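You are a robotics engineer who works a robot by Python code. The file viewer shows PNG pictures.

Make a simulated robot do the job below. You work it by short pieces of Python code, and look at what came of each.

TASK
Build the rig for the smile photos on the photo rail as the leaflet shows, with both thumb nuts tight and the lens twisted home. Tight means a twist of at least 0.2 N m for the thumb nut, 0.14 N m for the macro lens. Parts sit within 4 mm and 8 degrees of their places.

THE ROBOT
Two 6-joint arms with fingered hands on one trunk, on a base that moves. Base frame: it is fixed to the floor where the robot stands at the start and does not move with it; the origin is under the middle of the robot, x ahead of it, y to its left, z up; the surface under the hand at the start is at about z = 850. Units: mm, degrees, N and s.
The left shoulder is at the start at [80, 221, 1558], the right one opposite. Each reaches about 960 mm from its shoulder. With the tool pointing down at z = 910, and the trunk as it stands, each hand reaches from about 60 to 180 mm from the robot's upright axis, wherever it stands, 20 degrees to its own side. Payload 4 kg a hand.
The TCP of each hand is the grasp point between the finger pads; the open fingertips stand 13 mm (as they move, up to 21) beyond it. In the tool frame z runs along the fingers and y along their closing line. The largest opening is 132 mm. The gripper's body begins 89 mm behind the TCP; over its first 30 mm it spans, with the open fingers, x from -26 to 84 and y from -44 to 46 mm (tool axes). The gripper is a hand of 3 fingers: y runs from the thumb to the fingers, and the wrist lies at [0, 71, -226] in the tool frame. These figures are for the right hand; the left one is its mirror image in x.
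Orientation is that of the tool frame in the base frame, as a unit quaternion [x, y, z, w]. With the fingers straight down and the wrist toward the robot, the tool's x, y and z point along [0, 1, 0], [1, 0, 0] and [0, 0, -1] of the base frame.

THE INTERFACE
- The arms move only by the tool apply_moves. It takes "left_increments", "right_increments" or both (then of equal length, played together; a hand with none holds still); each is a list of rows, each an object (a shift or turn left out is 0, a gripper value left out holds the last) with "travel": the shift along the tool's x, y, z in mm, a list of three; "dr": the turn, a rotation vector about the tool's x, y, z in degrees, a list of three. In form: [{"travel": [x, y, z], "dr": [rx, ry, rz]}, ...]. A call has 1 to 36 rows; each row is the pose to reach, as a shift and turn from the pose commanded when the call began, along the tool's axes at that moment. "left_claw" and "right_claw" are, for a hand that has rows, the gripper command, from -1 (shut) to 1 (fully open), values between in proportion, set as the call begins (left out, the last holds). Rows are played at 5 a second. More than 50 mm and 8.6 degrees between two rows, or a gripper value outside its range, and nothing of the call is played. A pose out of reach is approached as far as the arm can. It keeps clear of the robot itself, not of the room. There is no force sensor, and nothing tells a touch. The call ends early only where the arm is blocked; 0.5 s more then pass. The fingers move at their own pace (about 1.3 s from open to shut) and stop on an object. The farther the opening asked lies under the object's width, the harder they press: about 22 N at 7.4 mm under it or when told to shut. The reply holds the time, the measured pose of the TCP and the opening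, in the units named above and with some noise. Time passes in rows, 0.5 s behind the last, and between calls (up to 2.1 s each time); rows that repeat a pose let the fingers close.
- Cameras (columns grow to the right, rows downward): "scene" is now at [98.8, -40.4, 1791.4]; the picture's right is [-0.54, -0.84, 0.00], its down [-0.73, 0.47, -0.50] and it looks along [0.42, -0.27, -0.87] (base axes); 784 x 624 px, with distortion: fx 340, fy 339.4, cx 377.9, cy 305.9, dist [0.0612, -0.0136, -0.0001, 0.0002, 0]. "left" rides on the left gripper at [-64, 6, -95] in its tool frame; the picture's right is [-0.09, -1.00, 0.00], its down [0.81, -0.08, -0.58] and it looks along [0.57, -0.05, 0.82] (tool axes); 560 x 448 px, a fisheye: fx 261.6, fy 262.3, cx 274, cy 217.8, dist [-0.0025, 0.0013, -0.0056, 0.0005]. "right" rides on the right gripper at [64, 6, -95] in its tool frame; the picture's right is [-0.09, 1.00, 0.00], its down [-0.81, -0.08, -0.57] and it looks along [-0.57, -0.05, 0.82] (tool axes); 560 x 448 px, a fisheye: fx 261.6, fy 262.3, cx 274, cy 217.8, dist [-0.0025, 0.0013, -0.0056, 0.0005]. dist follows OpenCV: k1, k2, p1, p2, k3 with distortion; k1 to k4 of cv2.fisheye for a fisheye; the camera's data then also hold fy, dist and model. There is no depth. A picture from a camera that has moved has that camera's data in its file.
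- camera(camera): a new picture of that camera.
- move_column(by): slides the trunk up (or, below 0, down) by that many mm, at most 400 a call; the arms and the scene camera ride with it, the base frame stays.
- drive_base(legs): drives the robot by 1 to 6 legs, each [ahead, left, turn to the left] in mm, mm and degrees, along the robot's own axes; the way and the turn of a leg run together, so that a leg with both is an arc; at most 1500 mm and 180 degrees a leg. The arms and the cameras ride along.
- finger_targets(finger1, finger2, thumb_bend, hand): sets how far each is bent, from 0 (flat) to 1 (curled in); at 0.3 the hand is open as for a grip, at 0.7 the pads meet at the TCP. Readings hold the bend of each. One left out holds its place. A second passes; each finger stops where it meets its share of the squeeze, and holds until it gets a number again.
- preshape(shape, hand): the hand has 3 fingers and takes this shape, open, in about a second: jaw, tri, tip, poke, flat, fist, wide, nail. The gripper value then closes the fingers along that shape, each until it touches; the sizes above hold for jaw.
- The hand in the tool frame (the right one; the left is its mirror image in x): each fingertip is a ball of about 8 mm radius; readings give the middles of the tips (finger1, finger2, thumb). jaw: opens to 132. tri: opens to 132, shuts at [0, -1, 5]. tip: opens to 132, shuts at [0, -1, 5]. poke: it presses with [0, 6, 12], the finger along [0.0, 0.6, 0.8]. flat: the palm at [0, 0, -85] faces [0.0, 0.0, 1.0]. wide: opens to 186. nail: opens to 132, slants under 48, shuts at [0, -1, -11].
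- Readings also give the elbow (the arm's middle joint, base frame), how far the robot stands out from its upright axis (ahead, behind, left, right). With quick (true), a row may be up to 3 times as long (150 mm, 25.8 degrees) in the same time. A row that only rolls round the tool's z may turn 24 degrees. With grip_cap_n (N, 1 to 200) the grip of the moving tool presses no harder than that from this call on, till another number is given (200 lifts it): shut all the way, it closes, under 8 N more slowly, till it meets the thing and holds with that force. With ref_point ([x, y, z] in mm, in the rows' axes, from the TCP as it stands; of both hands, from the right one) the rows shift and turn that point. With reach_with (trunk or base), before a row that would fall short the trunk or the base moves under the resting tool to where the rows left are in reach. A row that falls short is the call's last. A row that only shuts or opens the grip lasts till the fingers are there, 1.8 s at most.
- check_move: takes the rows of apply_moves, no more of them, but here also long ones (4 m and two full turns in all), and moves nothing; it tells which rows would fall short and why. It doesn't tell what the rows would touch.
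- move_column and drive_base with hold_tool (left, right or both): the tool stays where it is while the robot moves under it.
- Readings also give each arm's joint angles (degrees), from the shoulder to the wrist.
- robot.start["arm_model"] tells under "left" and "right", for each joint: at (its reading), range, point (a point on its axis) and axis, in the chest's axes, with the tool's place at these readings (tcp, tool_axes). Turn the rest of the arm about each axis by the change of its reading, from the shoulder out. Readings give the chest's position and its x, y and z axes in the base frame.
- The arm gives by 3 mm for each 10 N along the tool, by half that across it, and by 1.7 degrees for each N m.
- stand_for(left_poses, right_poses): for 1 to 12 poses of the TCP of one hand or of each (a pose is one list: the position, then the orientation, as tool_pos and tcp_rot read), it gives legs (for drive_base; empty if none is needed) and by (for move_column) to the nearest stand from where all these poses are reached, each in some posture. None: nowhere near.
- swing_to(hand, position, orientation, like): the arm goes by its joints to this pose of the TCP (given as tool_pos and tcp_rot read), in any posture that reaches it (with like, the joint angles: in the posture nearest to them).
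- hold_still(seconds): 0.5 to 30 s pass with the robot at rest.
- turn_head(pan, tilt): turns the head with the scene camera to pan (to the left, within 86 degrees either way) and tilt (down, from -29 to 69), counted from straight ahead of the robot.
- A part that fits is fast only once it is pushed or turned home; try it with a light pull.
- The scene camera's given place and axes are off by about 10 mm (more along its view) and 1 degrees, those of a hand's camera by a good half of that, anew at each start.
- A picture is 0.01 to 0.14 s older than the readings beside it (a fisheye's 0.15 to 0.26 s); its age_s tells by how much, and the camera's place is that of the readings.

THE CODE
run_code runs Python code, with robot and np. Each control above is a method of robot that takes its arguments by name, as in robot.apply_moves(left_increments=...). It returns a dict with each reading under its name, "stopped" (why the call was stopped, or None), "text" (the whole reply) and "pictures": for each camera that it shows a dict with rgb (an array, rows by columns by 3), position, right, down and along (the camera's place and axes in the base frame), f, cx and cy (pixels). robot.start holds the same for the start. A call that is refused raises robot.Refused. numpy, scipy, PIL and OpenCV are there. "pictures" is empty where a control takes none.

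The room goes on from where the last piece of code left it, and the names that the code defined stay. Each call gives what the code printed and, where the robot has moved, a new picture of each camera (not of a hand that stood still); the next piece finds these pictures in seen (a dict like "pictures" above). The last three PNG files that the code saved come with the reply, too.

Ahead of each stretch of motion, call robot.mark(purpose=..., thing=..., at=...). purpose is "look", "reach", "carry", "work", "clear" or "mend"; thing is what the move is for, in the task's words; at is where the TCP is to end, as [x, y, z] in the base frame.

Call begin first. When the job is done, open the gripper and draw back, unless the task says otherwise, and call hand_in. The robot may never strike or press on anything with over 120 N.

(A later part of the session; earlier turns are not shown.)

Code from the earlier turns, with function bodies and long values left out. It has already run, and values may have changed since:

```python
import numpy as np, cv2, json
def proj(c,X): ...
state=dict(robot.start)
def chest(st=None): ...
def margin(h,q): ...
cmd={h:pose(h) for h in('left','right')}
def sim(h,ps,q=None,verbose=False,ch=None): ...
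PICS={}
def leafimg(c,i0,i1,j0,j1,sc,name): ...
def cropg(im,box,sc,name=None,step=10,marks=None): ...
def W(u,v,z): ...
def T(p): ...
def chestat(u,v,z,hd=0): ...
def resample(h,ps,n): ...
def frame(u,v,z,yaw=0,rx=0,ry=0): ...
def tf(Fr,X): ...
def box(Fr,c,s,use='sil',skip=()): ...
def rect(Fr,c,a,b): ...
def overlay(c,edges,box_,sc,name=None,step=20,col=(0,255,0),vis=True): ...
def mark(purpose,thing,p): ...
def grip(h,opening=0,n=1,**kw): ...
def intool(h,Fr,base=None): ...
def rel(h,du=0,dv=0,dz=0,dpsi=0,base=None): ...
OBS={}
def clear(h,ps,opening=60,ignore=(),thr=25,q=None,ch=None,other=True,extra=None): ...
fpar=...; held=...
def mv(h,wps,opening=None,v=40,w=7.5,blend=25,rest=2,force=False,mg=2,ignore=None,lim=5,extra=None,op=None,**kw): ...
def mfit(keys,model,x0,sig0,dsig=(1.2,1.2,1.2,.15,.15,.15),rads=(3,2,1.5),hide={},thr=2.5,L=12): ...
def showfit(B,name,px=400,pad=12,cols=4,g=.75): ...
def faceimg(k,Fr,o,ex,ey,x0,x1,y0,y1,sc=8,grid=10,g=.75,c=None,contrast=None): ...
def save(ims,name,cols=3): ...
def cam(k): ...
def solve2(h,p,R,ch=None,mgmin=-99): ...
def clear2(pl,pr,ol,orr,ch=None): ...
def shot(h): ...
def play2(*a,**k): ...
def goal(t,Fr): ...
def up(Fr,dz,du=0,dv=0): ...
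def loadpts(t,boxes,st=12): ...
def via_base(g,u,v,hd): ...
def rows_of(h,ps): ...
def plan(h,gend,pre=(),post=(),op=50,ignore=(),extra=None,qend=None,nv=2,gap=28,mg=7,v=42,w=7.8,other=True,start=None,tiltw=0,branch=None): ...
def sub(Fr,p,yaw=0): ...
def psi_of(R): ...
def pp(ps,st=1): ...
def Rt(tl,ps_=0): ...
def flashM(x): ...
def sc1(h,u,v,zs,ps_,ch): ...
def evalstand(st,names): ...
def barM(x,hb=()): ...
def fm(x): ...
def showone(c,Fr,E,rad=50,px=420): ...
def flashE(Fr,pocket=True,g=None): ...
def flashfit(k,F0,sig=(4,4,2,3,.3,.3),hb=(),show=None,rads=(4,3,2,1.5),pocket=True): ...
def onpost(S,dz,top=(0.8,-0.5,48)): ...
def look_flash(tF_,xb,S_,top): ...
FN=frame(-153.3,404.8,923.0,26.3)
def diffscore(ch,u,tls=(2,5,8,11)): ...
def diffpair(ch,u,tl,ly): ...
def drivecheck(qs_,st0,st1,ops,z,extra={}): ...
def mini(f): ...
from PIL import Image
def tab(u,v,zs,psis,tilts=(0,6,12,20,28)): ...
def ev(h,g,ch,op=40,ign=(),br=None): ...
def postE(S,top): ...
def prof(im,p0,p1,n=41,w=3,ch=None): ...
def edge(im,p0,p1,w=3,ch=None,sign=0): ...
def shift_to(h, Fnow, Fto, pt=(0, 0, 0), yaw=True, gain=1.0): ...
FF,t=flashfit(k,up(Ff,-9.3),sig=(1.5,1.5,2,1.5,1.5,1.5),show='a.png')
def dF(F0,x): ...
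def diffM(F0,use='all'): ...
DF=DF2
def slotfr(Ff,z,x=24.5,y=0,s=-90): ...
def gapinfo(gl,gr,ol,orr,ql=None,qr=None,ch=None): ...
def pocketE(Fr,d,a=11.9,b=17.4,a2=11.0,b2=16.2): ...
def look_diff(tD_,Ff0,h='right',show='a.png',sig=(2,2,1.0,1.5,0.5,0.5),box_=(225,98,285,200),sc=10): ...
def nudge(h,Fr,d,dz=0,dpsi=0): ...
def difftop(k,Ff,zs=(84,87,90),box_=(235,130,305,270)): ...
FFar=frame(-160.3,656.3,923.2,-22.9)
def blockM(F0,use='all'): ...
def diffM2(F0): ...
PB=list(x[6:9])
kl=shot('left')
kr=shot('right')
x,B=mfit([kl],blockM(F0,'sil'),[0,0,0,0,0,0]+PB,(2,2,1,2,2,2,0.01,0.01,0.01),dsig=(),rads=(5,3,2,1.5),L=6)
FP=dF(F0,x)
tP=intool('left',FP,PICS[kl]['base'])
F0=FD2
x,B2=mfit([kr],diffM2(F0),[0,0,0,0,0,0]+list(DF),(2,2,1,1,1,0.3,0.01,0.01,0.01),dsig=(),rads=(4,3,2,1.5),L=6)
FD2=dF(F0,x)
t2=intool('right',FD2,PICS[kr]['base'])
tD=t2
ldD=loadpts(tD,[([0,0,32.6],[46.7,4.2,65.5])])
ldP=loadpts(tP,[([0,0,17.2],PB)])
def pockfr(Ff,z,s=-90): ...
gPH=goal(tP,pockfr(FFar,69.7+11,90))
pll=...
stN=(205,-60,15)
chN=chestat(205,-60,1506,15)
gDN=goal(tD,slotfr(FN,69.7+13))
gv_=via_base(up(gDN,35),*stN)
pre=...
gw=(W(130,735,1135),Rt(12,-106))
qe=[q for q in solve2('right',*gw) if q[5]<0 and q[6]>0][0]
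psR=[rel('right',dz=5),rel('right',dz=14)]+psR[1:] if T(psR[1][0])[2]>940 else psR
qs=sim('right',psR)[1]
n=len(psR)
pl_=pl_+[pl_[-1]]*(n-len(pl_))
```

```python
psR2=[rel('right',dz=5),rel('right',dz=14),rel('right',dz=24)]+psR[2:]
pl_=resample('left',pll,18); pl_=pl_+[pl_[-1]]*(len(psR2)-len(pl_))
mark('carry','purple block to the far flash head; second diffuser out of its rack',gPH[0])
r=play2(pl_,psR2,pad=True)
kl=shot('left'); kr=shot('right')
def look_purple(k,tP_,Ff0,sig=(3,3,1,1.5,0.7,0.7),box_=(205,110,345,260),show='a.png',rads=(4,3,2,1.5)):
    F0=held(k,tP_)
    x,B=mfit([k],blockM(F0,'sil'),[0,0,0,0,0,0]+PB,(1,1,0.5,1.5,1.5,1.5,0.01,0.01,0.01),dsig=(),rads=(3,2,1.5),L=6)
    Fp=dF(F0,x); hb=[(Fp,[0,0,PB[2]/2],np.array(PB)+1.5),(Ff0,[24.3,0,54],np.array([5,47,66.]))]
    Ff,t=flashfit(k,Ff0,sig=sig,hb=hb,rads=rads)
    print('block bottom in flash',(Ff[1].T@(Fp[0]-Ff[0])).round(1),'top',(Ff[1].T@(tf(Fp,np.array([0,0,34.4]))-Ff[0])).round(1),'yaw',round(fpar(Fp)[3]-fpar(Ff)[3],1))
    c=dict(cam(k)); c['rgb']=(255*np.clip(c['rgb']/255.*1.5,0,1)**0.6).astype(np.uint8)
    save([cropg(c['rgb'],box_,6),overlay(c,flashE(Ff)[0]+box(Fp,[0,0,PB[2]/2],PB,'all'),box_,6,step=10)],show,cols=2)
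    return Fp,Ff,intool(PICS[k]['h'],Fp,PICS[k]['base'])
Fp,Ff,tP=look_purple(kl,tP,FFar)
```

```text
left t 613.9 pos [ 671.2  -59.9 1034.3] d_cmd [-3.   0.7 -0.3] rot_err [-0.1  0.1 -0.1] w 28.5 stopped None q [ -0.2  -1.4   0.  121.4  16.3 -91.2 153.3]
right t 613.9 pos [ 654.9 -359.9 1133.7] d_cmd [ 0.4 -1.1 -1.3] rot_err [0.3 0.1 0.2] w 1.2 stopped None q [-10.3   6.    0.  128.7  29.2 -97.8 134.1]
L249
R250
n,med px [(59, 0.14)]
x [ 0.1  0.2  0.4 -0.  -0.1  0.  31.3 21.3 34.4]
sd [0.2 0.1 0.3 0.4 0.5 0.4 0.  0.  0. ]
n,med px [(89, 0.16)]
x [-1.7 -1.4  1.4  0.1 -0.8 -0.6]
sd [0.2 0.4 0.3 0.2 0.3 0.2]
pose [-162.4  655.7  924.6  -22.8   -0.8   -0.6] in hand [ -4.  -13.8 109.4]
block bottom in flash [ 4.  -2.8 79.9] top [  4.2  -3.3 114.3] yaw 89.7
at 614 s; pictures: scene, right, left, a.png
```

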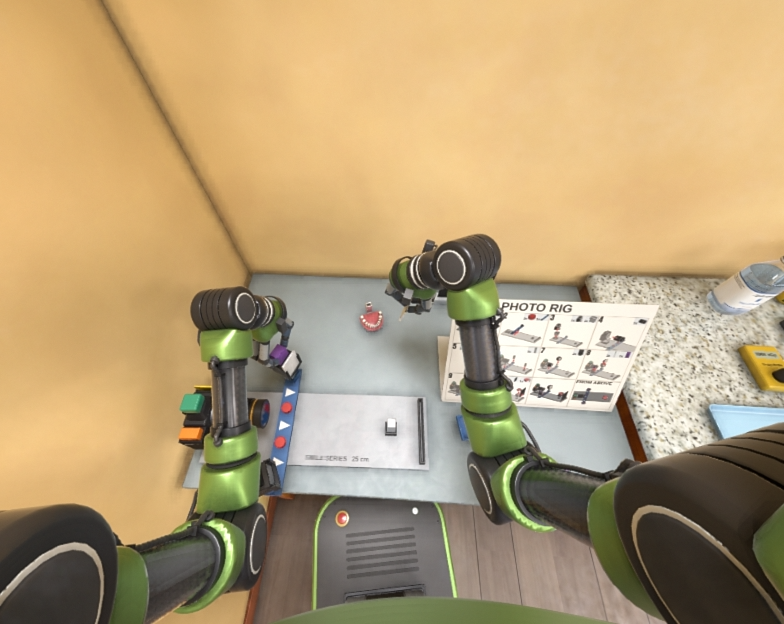

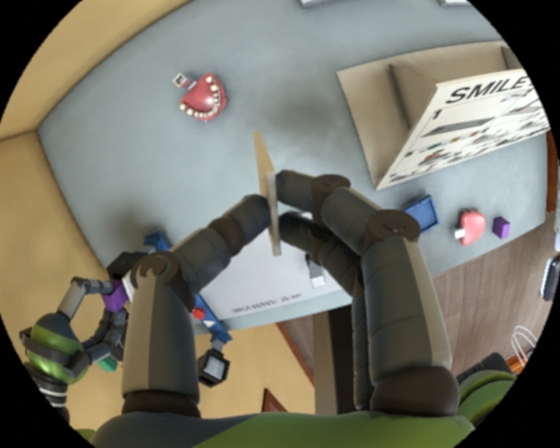

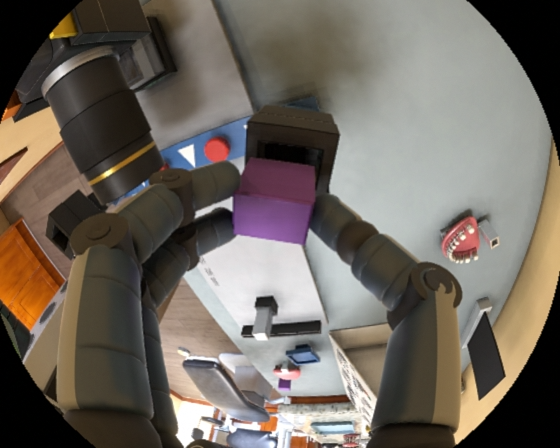

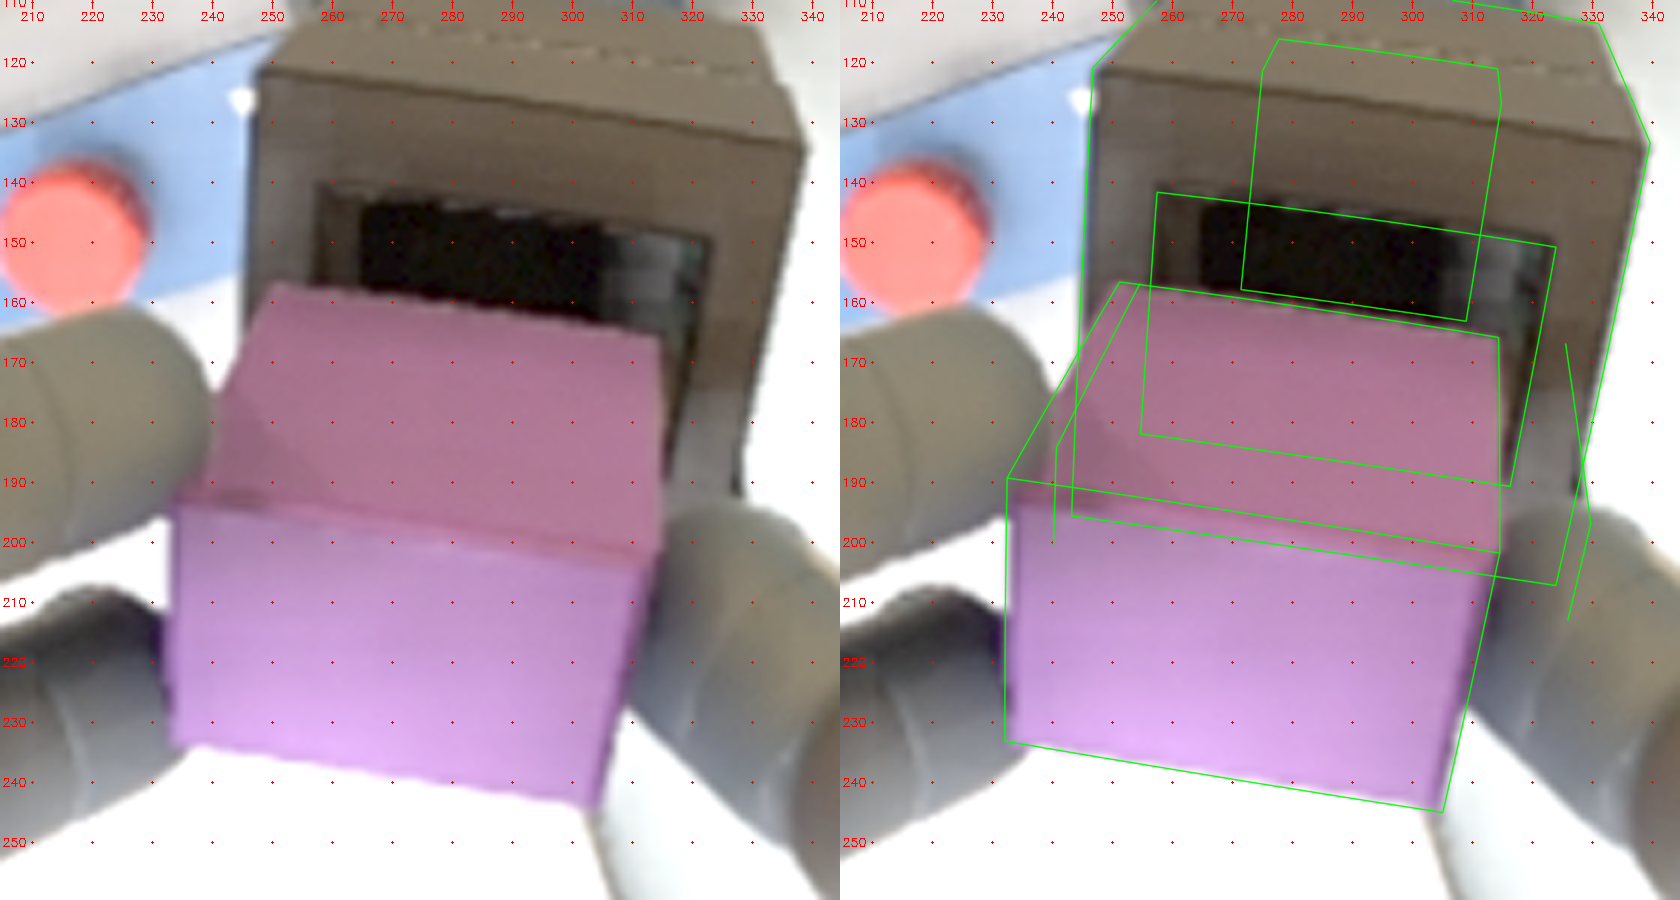

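```python
g=nudge('left',Ff,(-3.9*0.85,2.8*0.8),-6.7,0.3)
mark('carry','purple block into the far flash head',g[0]+W(0,0,-20))
mv('left',[g],v=4,rest=2)
kl=shot('left'); Fp,Ff,tP=look_purple(kl,tP,Ff,sig=(2,2,1,1,0.5,0.5))
```

```text
left t 615.2 T [-160.8  659.1 1027.4] d [ 0.1 -2.2 -0.5] w 28.5 mg 18.9
L251
n,med px [(59, 0.15)]
x [-0.1  0.1  0.3 -0.  -0.3  0.2 31.3 21.3 34.4]
sd [0.2 0.1 0.3 0.4 0.5 0.4 0.  0.  0. ]
n,med px [(76, 0.1)]
x [ 0.4  1.3 -0.8 -0.1  0.1  0. ]
sd [0.1 0.3 0.2 0.2 0.3 0.2]
pose [-161.5  656.7  923.8  -22.9   -0.7   -0.5] in hand [ -0.5 -11.3 103. ]
block bottom in flash [ 0.4 -1.  73.6] top [  0.4  -1.3 108. ] yaw 89.9
at 615 s; pictures: scene, left, a.png
```

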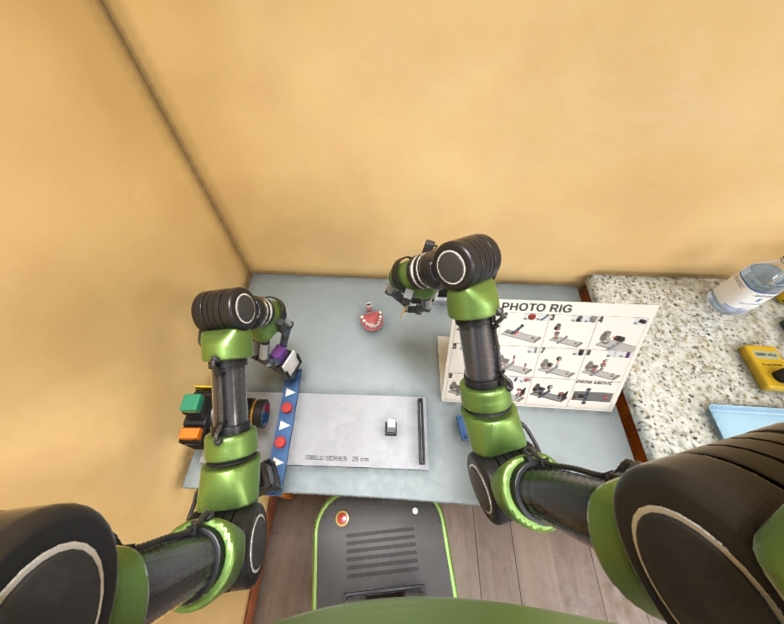

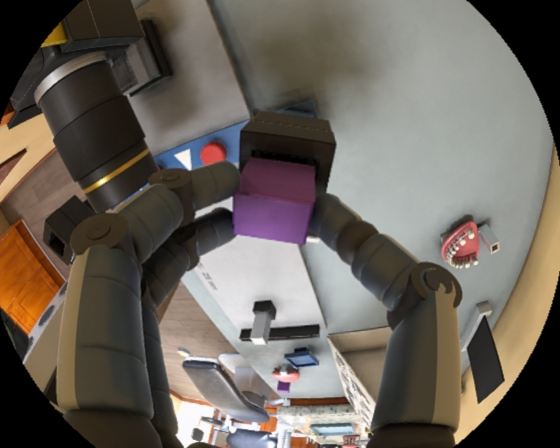

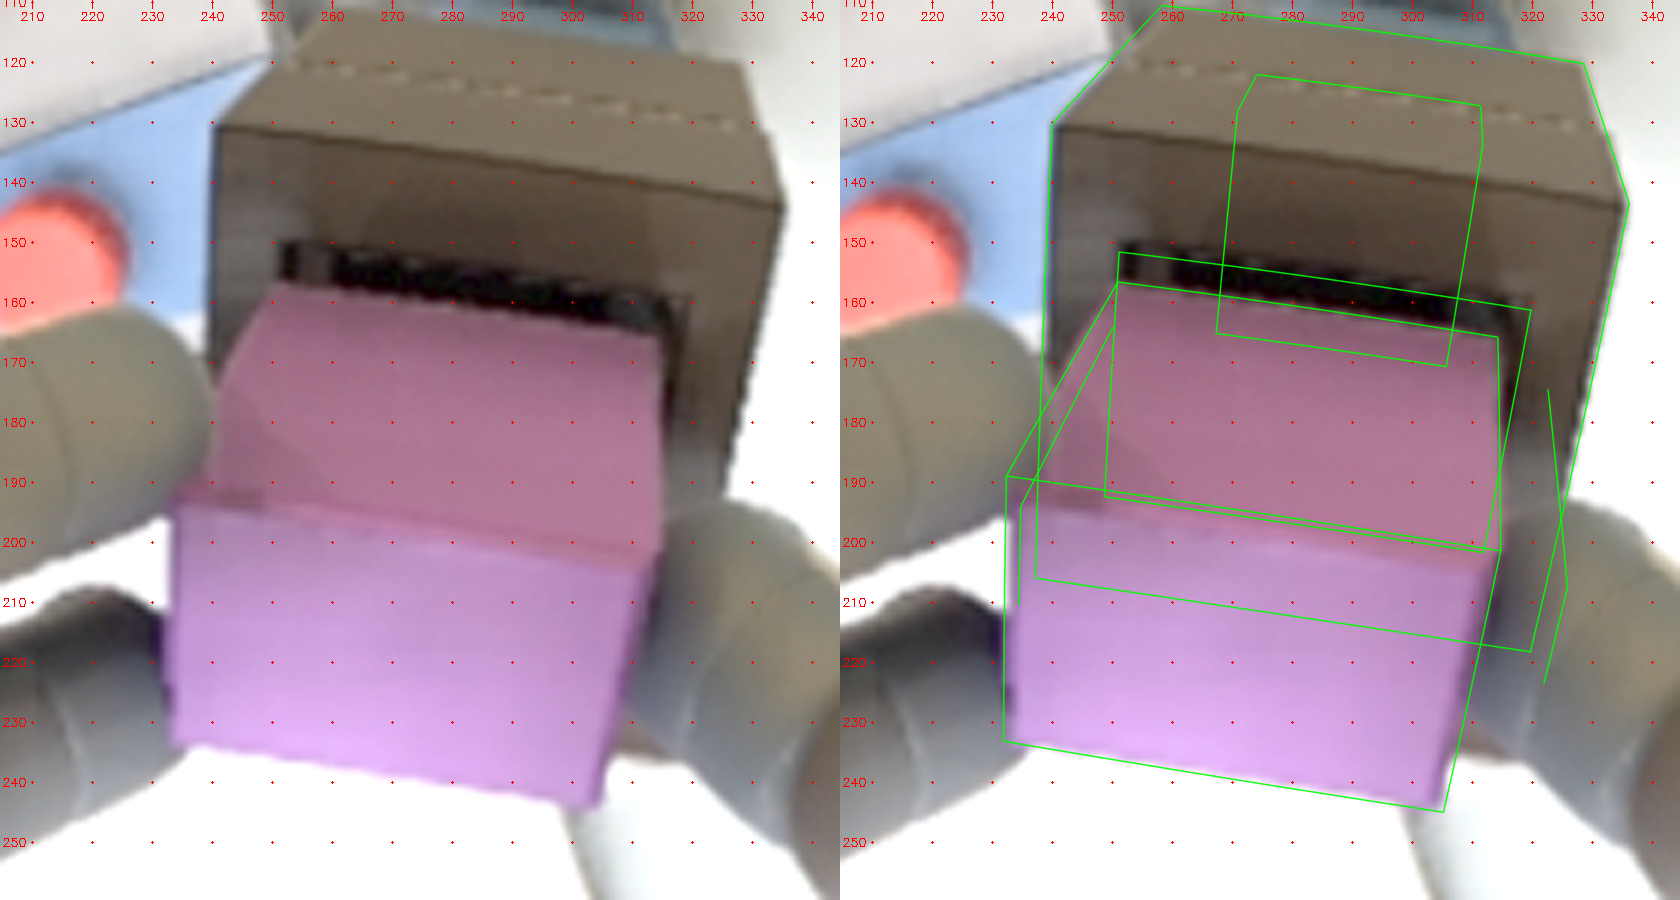

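```python
g1=nudge('left',Ff,(-0.5,0.8),-1.5); g2=(g1[0]+W(0,0,-10),g1[1])
mv('left',[g1+(1.5,),g2+(3.5,)],v=3.5,rest=2,blend=1)
kl=shot('left'); Fp,Ff,tP=look_purple(kl,tP,Ff,sig=(2,2,1,1,0.5,0.5),box_=(205,120,345,270))
```

```text
left t 617.1 T [-160.6  659.3 1016.1] d [ 0.5 -2.9 -0.3] w 28.4 mg 19.2
L252
n,med px [(34, 0.13)]
x [-0.   0.4  0.4  0.   1.1  0.5 31.3 21.3 34.4]
sd [0.2 0.4 0.4 0.6 1.2 0.6 0.  0.  0. ]
n,med px [(55, 0.13)]
x [ 0.3 -0.6  0.3  0.3  0.3  0.2]
sd [0.2 0.3 0.3 0.3 0.2 0.3]
pose [-161.5  656.   924.1  -22.6   -0.4   -0.3] in hand [ 0.6 -9.1 91.8]
block bottom in flash [-1.3  0.3 62.5] top [-0.9  0.4 96.9] yaw 90.0
at 617 s; pictures: scene, left, a.png
```

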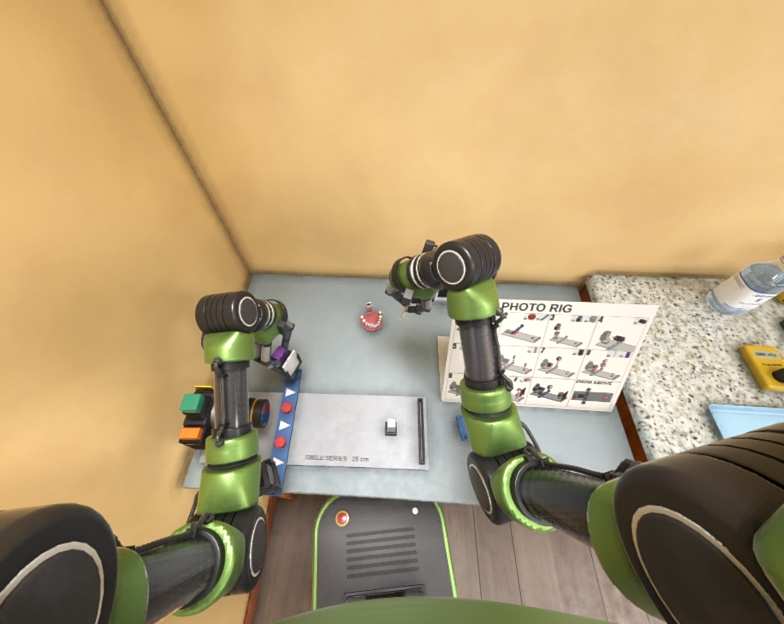

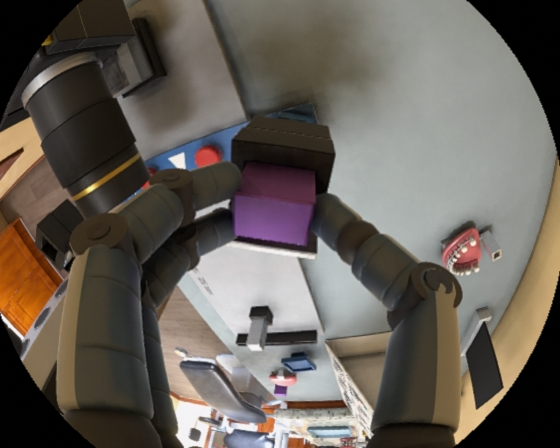

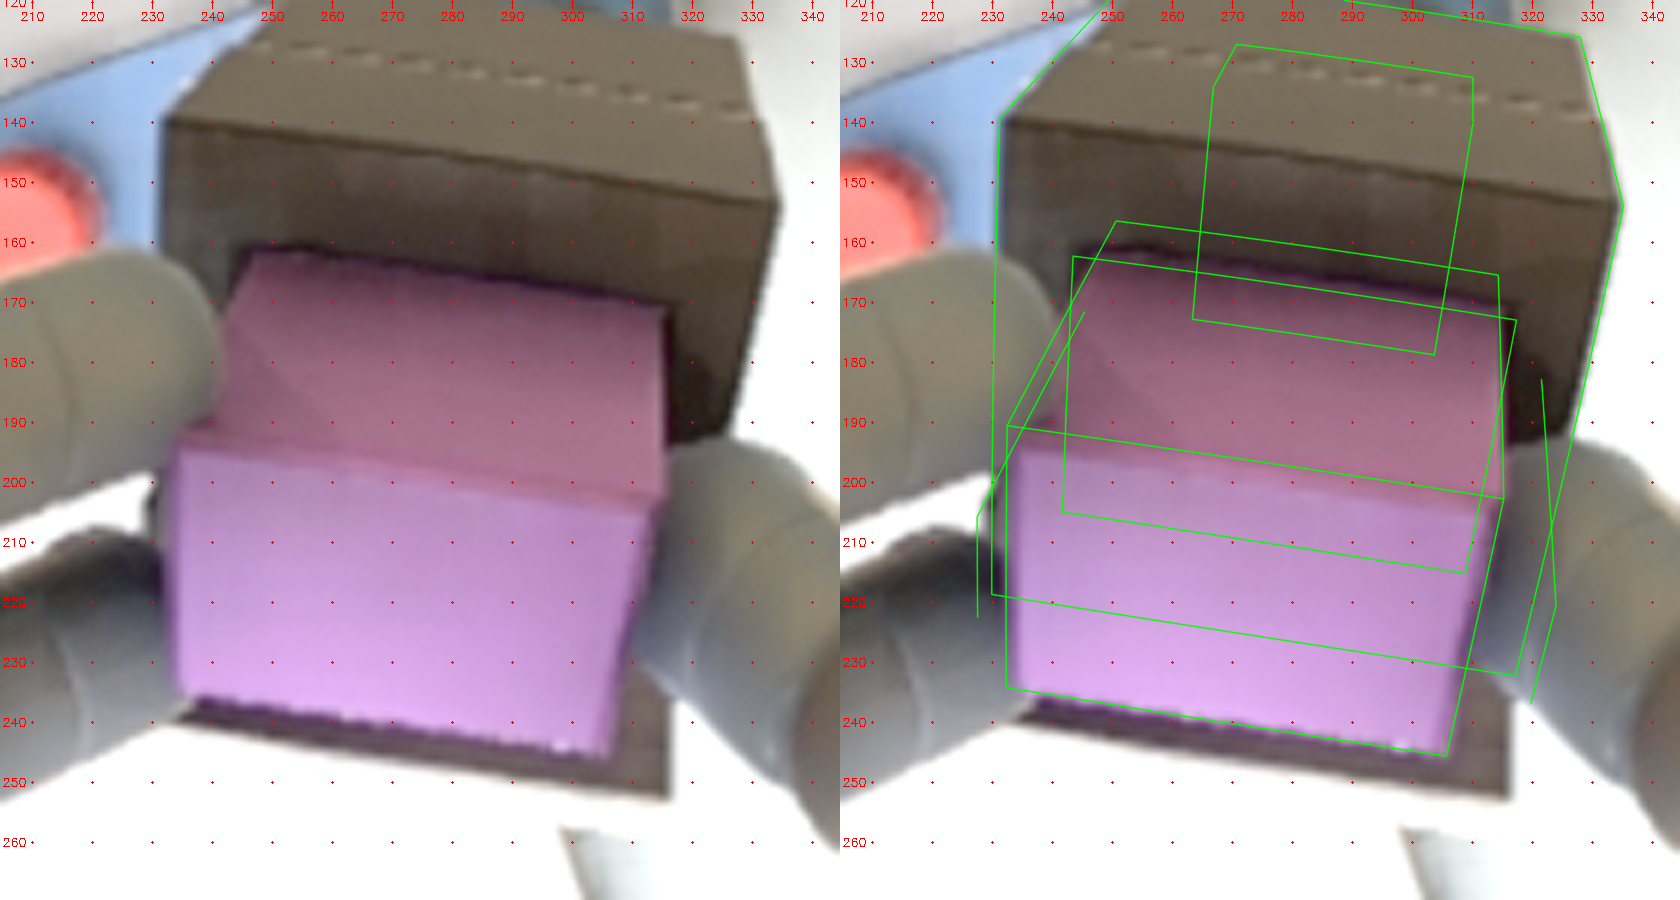

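```python
mv('left',[rel('left',dz=-9)],v=4,rest=1)
mark('clear','far purple block',cmd['left'][0])
grip('left',46,n=2)
kl=shot('left')
F0=sub(Ff,[0,0,48],90)
def topM(F0):
    def m(x):
        Fr=dF(F0,x); return rect(Fr,[0,0,34.0],30.4,20.4),[]
    return m
x,B=mfit([kl],topM(F0),np.zeros(6),(1,1,3,1,1,1),dsig=(),rads=(6,4,3,2),L=6); showfit(B,'b.png',500)
Fp=dF(F0,x)
Ff2,t=flashfit(kl,Ff,sig=(2,2,1,1,1,1),hb=[(Fp,[0,0,17.2],np.array(PB)+1.5),(Ff,[24.3,0,54],np.array([5,47,66.]))],pocket=False,show='a.png')
print((Ff2[1].T@(Fp[0]-Ff2[0])).round(1))
```

```text
left t 618.2 T [-159.8  659.7 1009.8] d [ 1.3 -2.6  2.4] w 28.4 mg 19.8
left t 619.9 pos [ 677.   -59.1 1006.7] d_cmd [-2.   0.6 -0.7] rot_err [-0.1  0.2  0.1] w 47.0 stopped None q [  0.1  -2.3   0.  117.4  16.3 -86.5 152.1]
   T [-161.1  660.2 1006.7] tips [[-11.7, 30.7, 5.1], [11.4, 30.8, 5.1], [-0.1, -32.3, 3.9]]
L253
n,med px [(81, 0.17)]
x [ 0.6  2.8  9.1 -0.9  2.7  0.5]
sd [0.3 0.3 0.2 0.4 0.3 0.5]
n,med px [(77, 0.12)]
x [-0.6  0.6  0.7 -0.7 -0.1 -0.2]
sd [0.2 0.3 0.2 0.1 0.3 0.2]
pose [-161.8  656.8  924.8  -23.2   -0.5   -0.5] in hand [ 0.4 -8.2 82.4]
[-2.  -0.1 56.4]
at 620 s; pictures: scene, left, b.png, a.png
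```

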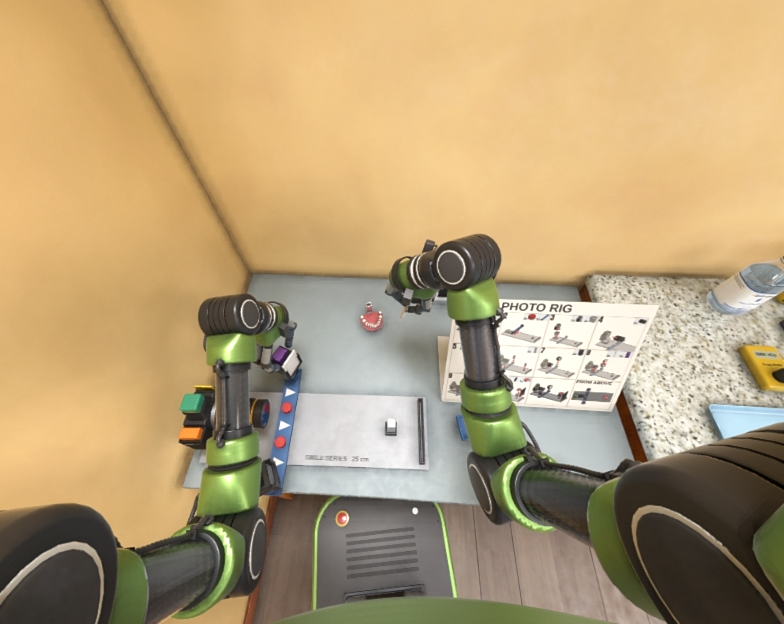

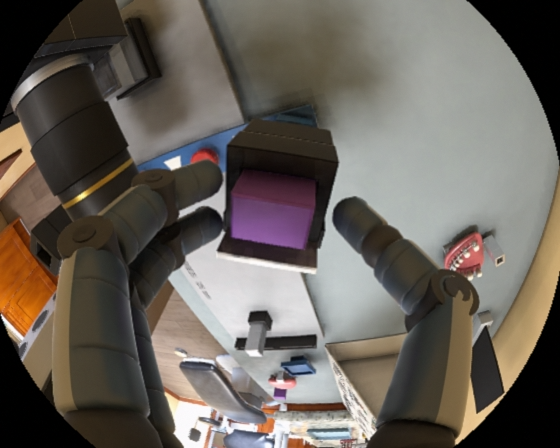

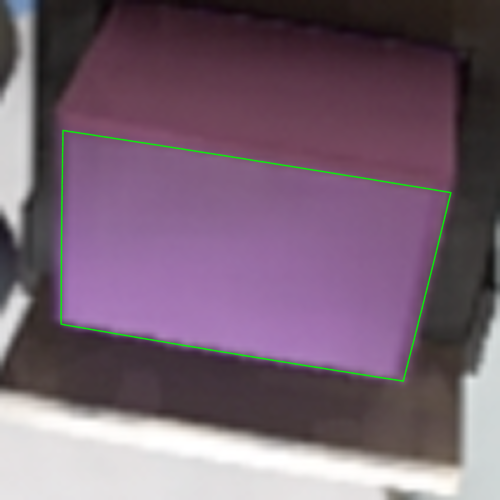

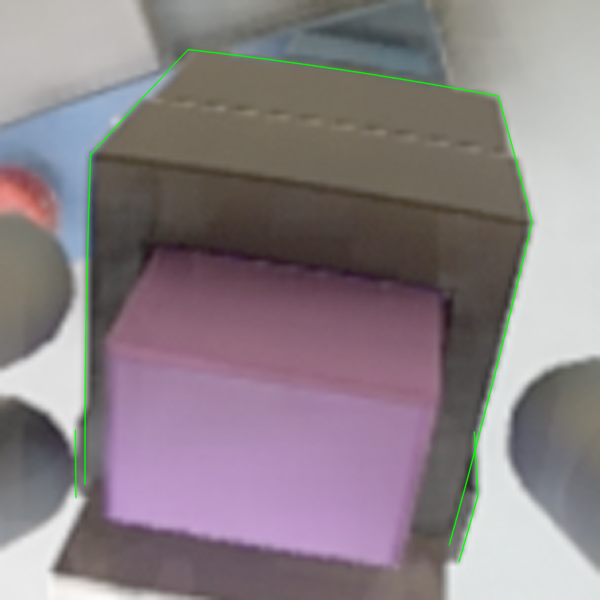

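```python
a=faceimg('L253',Ff2,[-10.8,0,69.7],[0,-1,0],[0,0,1],-28,28,-8,32,sc=12,grid=5,g=0.55)
b=faceimg('L252',Ff,[-10.8,0,69.7],[0,-1,0],[0,0,1],-28,28,-8,32,sc=12,grid=5,g=0.55)
c_=faceimg('L230',FF,[11.2,0,69.7],[0,-1,0],[0,0,1],-28,28,-32,8,sc=12,grid=5,g=0.4)
d_=faceimg('R234',frame(-160.3,657.,923.2,-22.6),[0,-16.2,69.7],[-1,0,0],[0,0,1],-28,28,-32,8,sc=12,grid=5,g=0.4)
save([a,b,c_,d_],'a.png',cols=2)
```

```text
at 620 s; pictures: a.png
```

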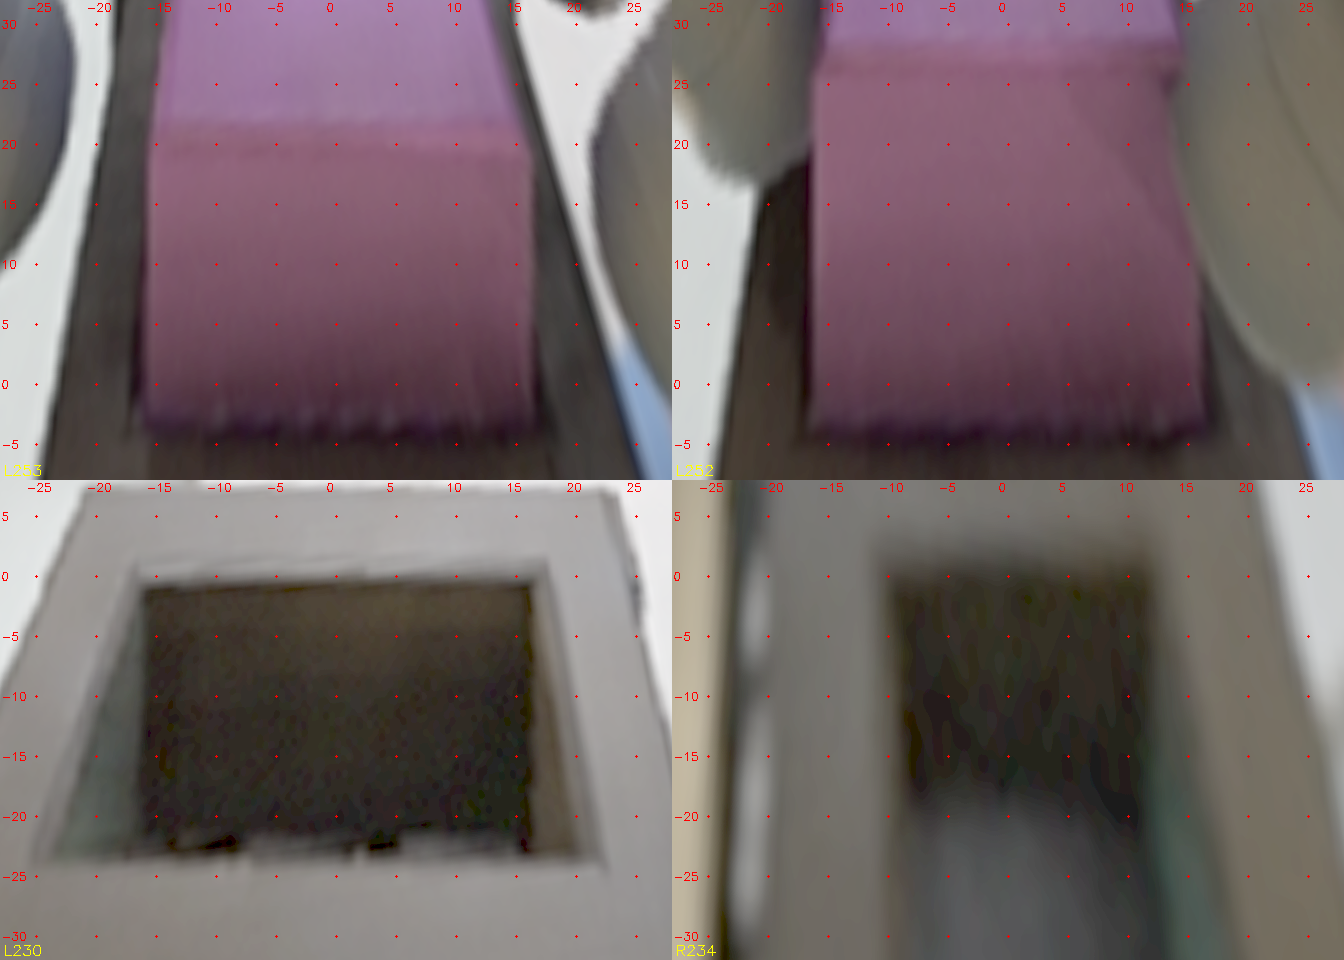

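```python
ims=[]
for k,Fx in (('R236',frame(-160.4,657.1,923.,-22.7)),('R238',frame(-160.3,657.4,923.6,-22.9)),('R240',frame(-160.1,657.1,925.,-22.9))):
    c=dict(cam(k)); c['rgb']=(255*np.clip(c['rgb']/255.*3.5,0,1)**0.6).astype(np.uint8)
    q=proj(c,tf(Fx,np.array([0,0,65.]))); x0,y0=int(q[0])-30,int(q[1])-38
    ims.append(cropg(c['rgb'],(x0,y0,x0+60,y0+76),8))
for k,Fx in (('R236',frame(-160.4,657.1,923.,-22.7)),('R238',frame(-160.3,657.4,923.6,-22.9)),('R240',frame(-160.1,657.1,925.,-22.9))):
    c=dict(cam(k)); c['rgb']=(255*np.clip(c['rgb']/255.*3.5,0,1)**0.6).astype(np.uint8)
    q=proj(c,tf(Fx,np.array([0,0,65.]))); x0,y0=int(q[0])-30,int(q[1])-38
    E=rect(Fx,[-0.3,0,69.7],22.4,32.4)+rect(Fx,[-0.3,0,54.7],22.4,32.4)+rect(Fx,[-0.3,0,44.7],22.4,32.4)
    ims.append(overlay(c,E,(x0,y0,x0+60,y0+76),8,step=10,vis=False))
save(ims,'a.png',cols=3)
b=faceimg('L253',Ff2,[-22.1,0,0],[0,-1,0],[0,0,1],-28,28,10,76,sc=8,grid=5,g=0.55)
Image.fromarray(b).save('b.png')
```

```text
Traceback (most recent call last):
  File "code406", line 4, in <module>
    q=proj(c,tf(Fx,np.array([0,0,65.]))); x0,y0=int(q[0])-30,int(q[1])-38
                                                ~~~^^^^^^
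TypeError: only length-1 arrays can be converted to Python scalars
at 620 s; pictures: none, as the robot has not moved
```

```python
ims=[];ims2=[]
for k,Fx in (('R236',frame(-160.4,657.1,923.,-22.7)),('R238',frame(-160.3,657.4,923.6,-22.9)),('R240',frame(-160.1,657.1,925.,-22.9))):
    c=dict(cam(k)); c['rgb']=(255*np.clip(c['rgb']/255.*3.5,0,1)**0.6).astype(np.uint8)
    q=proj(c,tf(Fx,np.array([0,0,65.]))).ravel(); x0,y0=int(q[0])-30,int(q[1])-38
    ims.append(cropg(c['rgb'],(x0,y0,x0+60,y0+76),8))
    E=rect(Fx,[-0.3,0,69.7],22.4,32.4)+rect(Fx,[-0.3,0,54.7],22.4,32.4)+rect(Fx,[-0.3,0,44.7],22.4,32.4)
    ims2.append(overlay(c,E,(x0,y0,x0+60,y0+76),8,step=10,vis=False))
save(ims+ims2,'a.png',cols=3)
b=faceimg('L253',Ff2,[-22.1,0,0],[0,-1,0],[0,0,1],-28,28,10,76,sc=8,grid=5,g=0.55)
Image.fromarray(b).save('b.png')
```

```text
at 620 s; pictures: a.png, b.png
```

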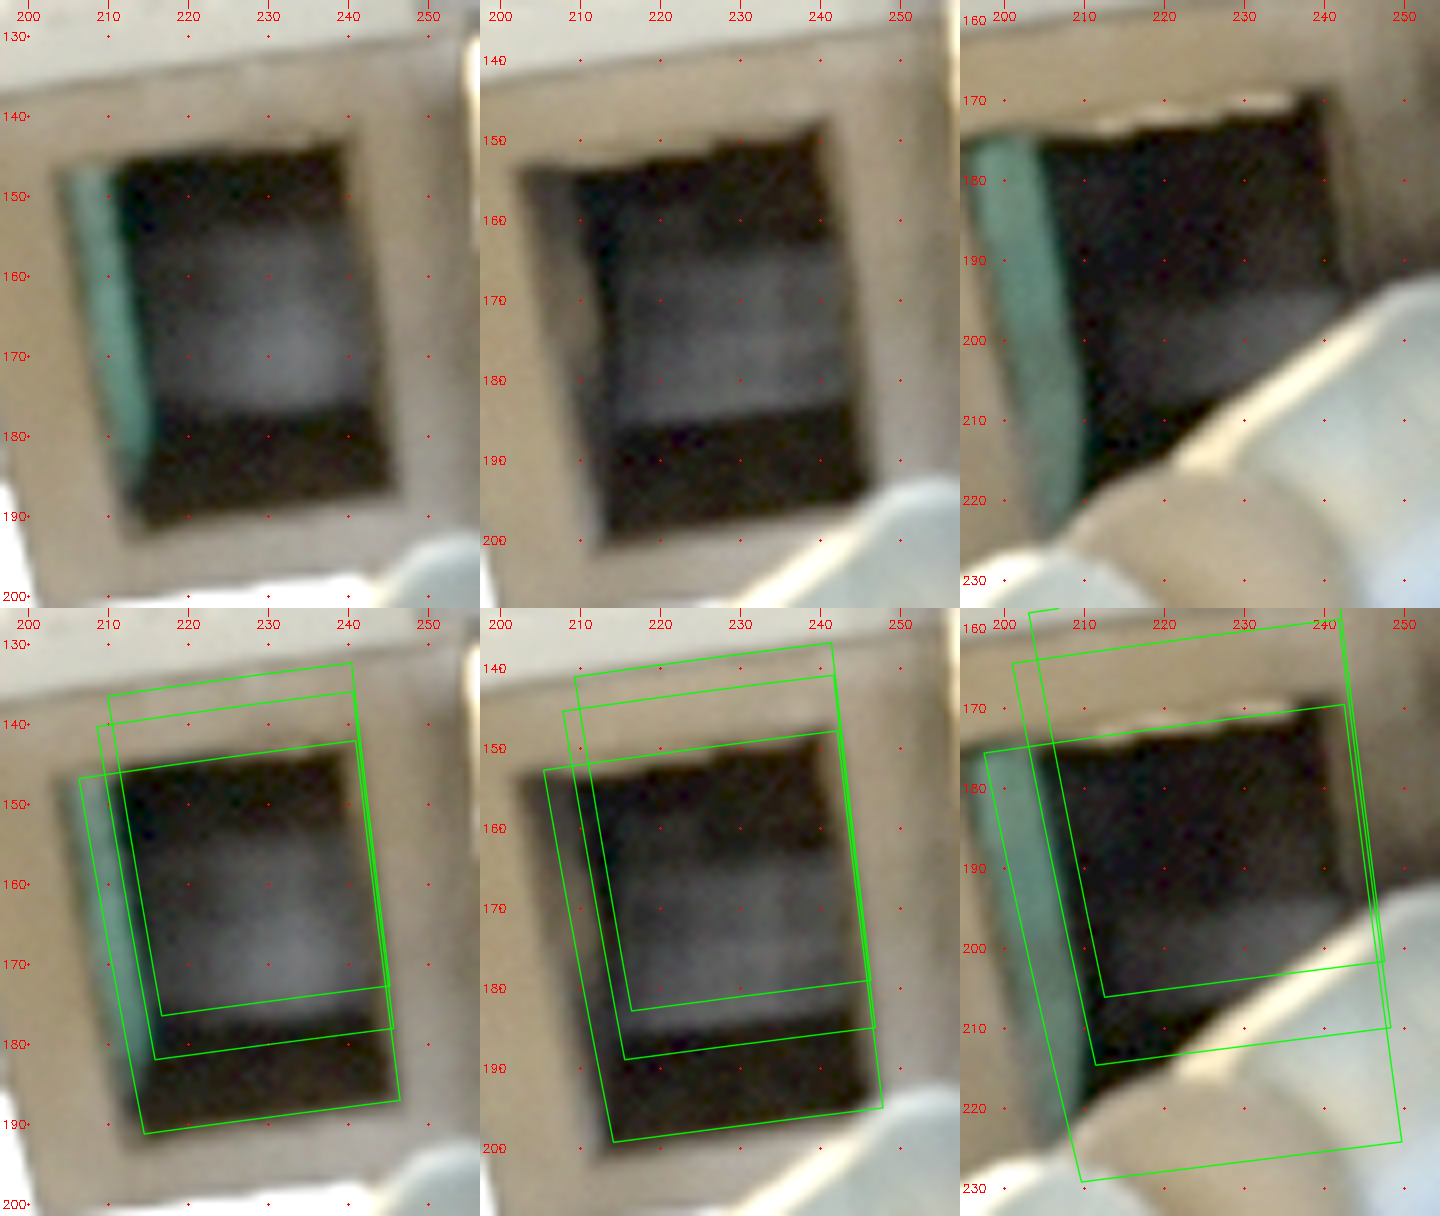

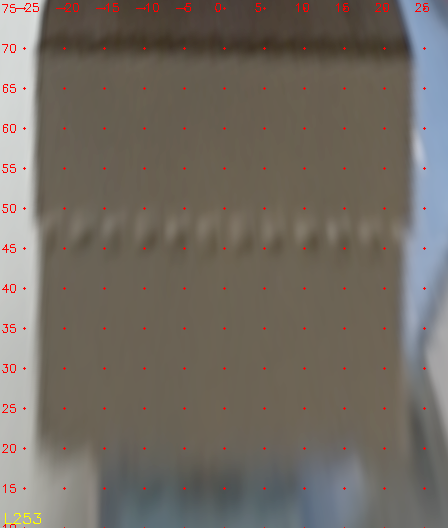

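```python
kl=shot('left'); kr=shot('right')
def stuckM(F0,Ff):
    def m(x):
        Fr=dF(F0,x); s=PB
        E=box(Fr,[0,0,(s[2]+16)/2],[s[0],s[1],s[2]-16],'sil')
        E=[e for e in E if max(T(e[0])[2],T(e[1])[2])>T(Fr[0])[2]+25]
        return E,[]
    return m
F0=sub(Ff2,[-0.3,0,55],90)
x,B=mfit([kl],stuckM(F0,Ff2),np.zeros(6),(0.5,0.5,3,1.5,3,3),dsig=(),rads=(4,3,2,1.5),L=5)
Fp=dF(F0,x); print((Ff2[1].T@(Fp[0]-Ff2[0])).round(1),(Ff2[1].T@(tf(Fp,np.array([0,0,34.4]))-Ff2[0])).round(1))
c=dict(cam(kl)); c['rgb']=(255*np.clip(c['rgb']/255.*1.5,0,1)**0.6).astype(np.uint8)
E0=box(sub(Ff2,[-0.3,0,48.5],90),[0,0,17.2],PB,'all')
save([cropg(c['rgb'],(210,135,345,280),6),overlay(c,stuckM(F0,Ff2)(x)[0],(210,135,345,280),6,step=10),overlay(c,E0,(210,135,345,280),6,step=10)],'a.png',cols=3)
c=dict(cam(kr)); c['rgb']=(255*np.clip(c['rgb']/255.*1.2,0,1)**0.7).astype(np.uint8)
save([cropg(c['rgb'],(85,240,165,330),9),overlay(c,flashE(Ff2)[0]+box(Fp,[0,0,17.2],PB,'all'),(85,240,165,330),9,step=10)],'b.png',cols=2)
```

```text
L254
R255
n,med px [(69, 0.18)]
x [ 0.2  0.2 -0.3  0.2  0.7 -0.4]
sd [0.2 0.4 0.2 0.4 1.  0.4]
[-0.5  0.2 54.7] [-0.  -0.1 89.1]
at 620 s; pictures: b.png
```

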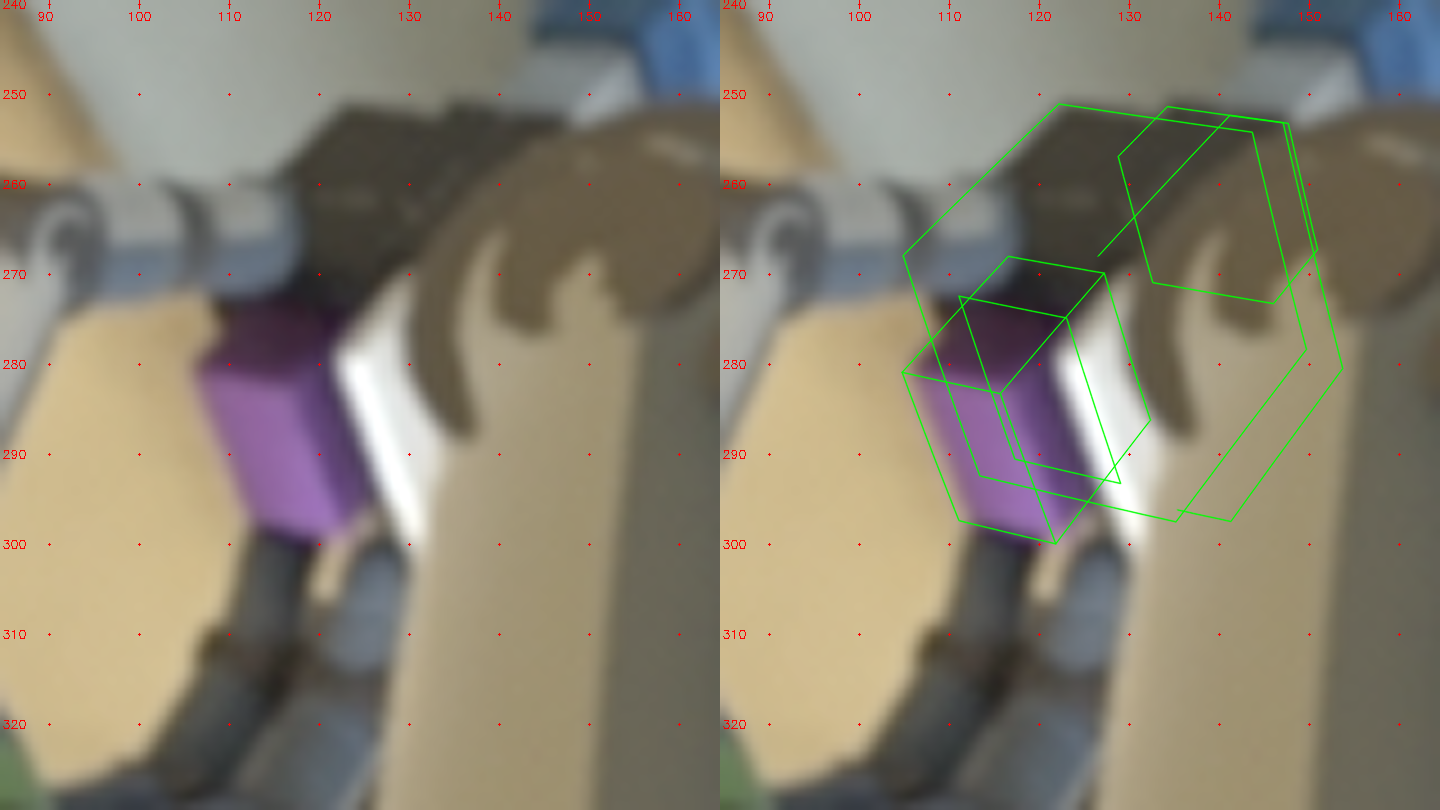

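View a.png

```text
The path a.png is not an absolute path, it should start with `/`. Maybe you meant /a.png?
```

```python
import os; print(os.getcwd())
ims=[]
for k,(i0,i1,j0,j1) in (('R3',(2.25,2.6,2.1,2.55)),('R4',(0.3,0.62,2.3,2.75)),('R4',(1.3,1.62,2.3,2.75)),('R3',(3.38,3.7,1.2,1.7)),('R2',(3.38,3.7,1.2,1.7))):
    leafimg(cam(k),i0,i1,j0,j1,16,'t.png'); ims.append(np.array(Image.open('t.png').convert('RGB')))
save(ims,'c.png',cols=3)
c=dict(cam(kl)); c['rgb']=(255*np.clip(c['rgb']/255.*1.5,0,1)**0.6).astype(np.uint8)
save([cropg(c['rgb'],(210,135,345,280),5),overlay(c,stuckM(F0,Ff2)(x)[0],(210,135,345,280),5,step=10),overlay(c,E0,(210,135,345,280),5,step=10)],'d.png',cols=3)
```

```text
/workdir/runs/start0
at 620 s; pictures: t.png, c.png
```

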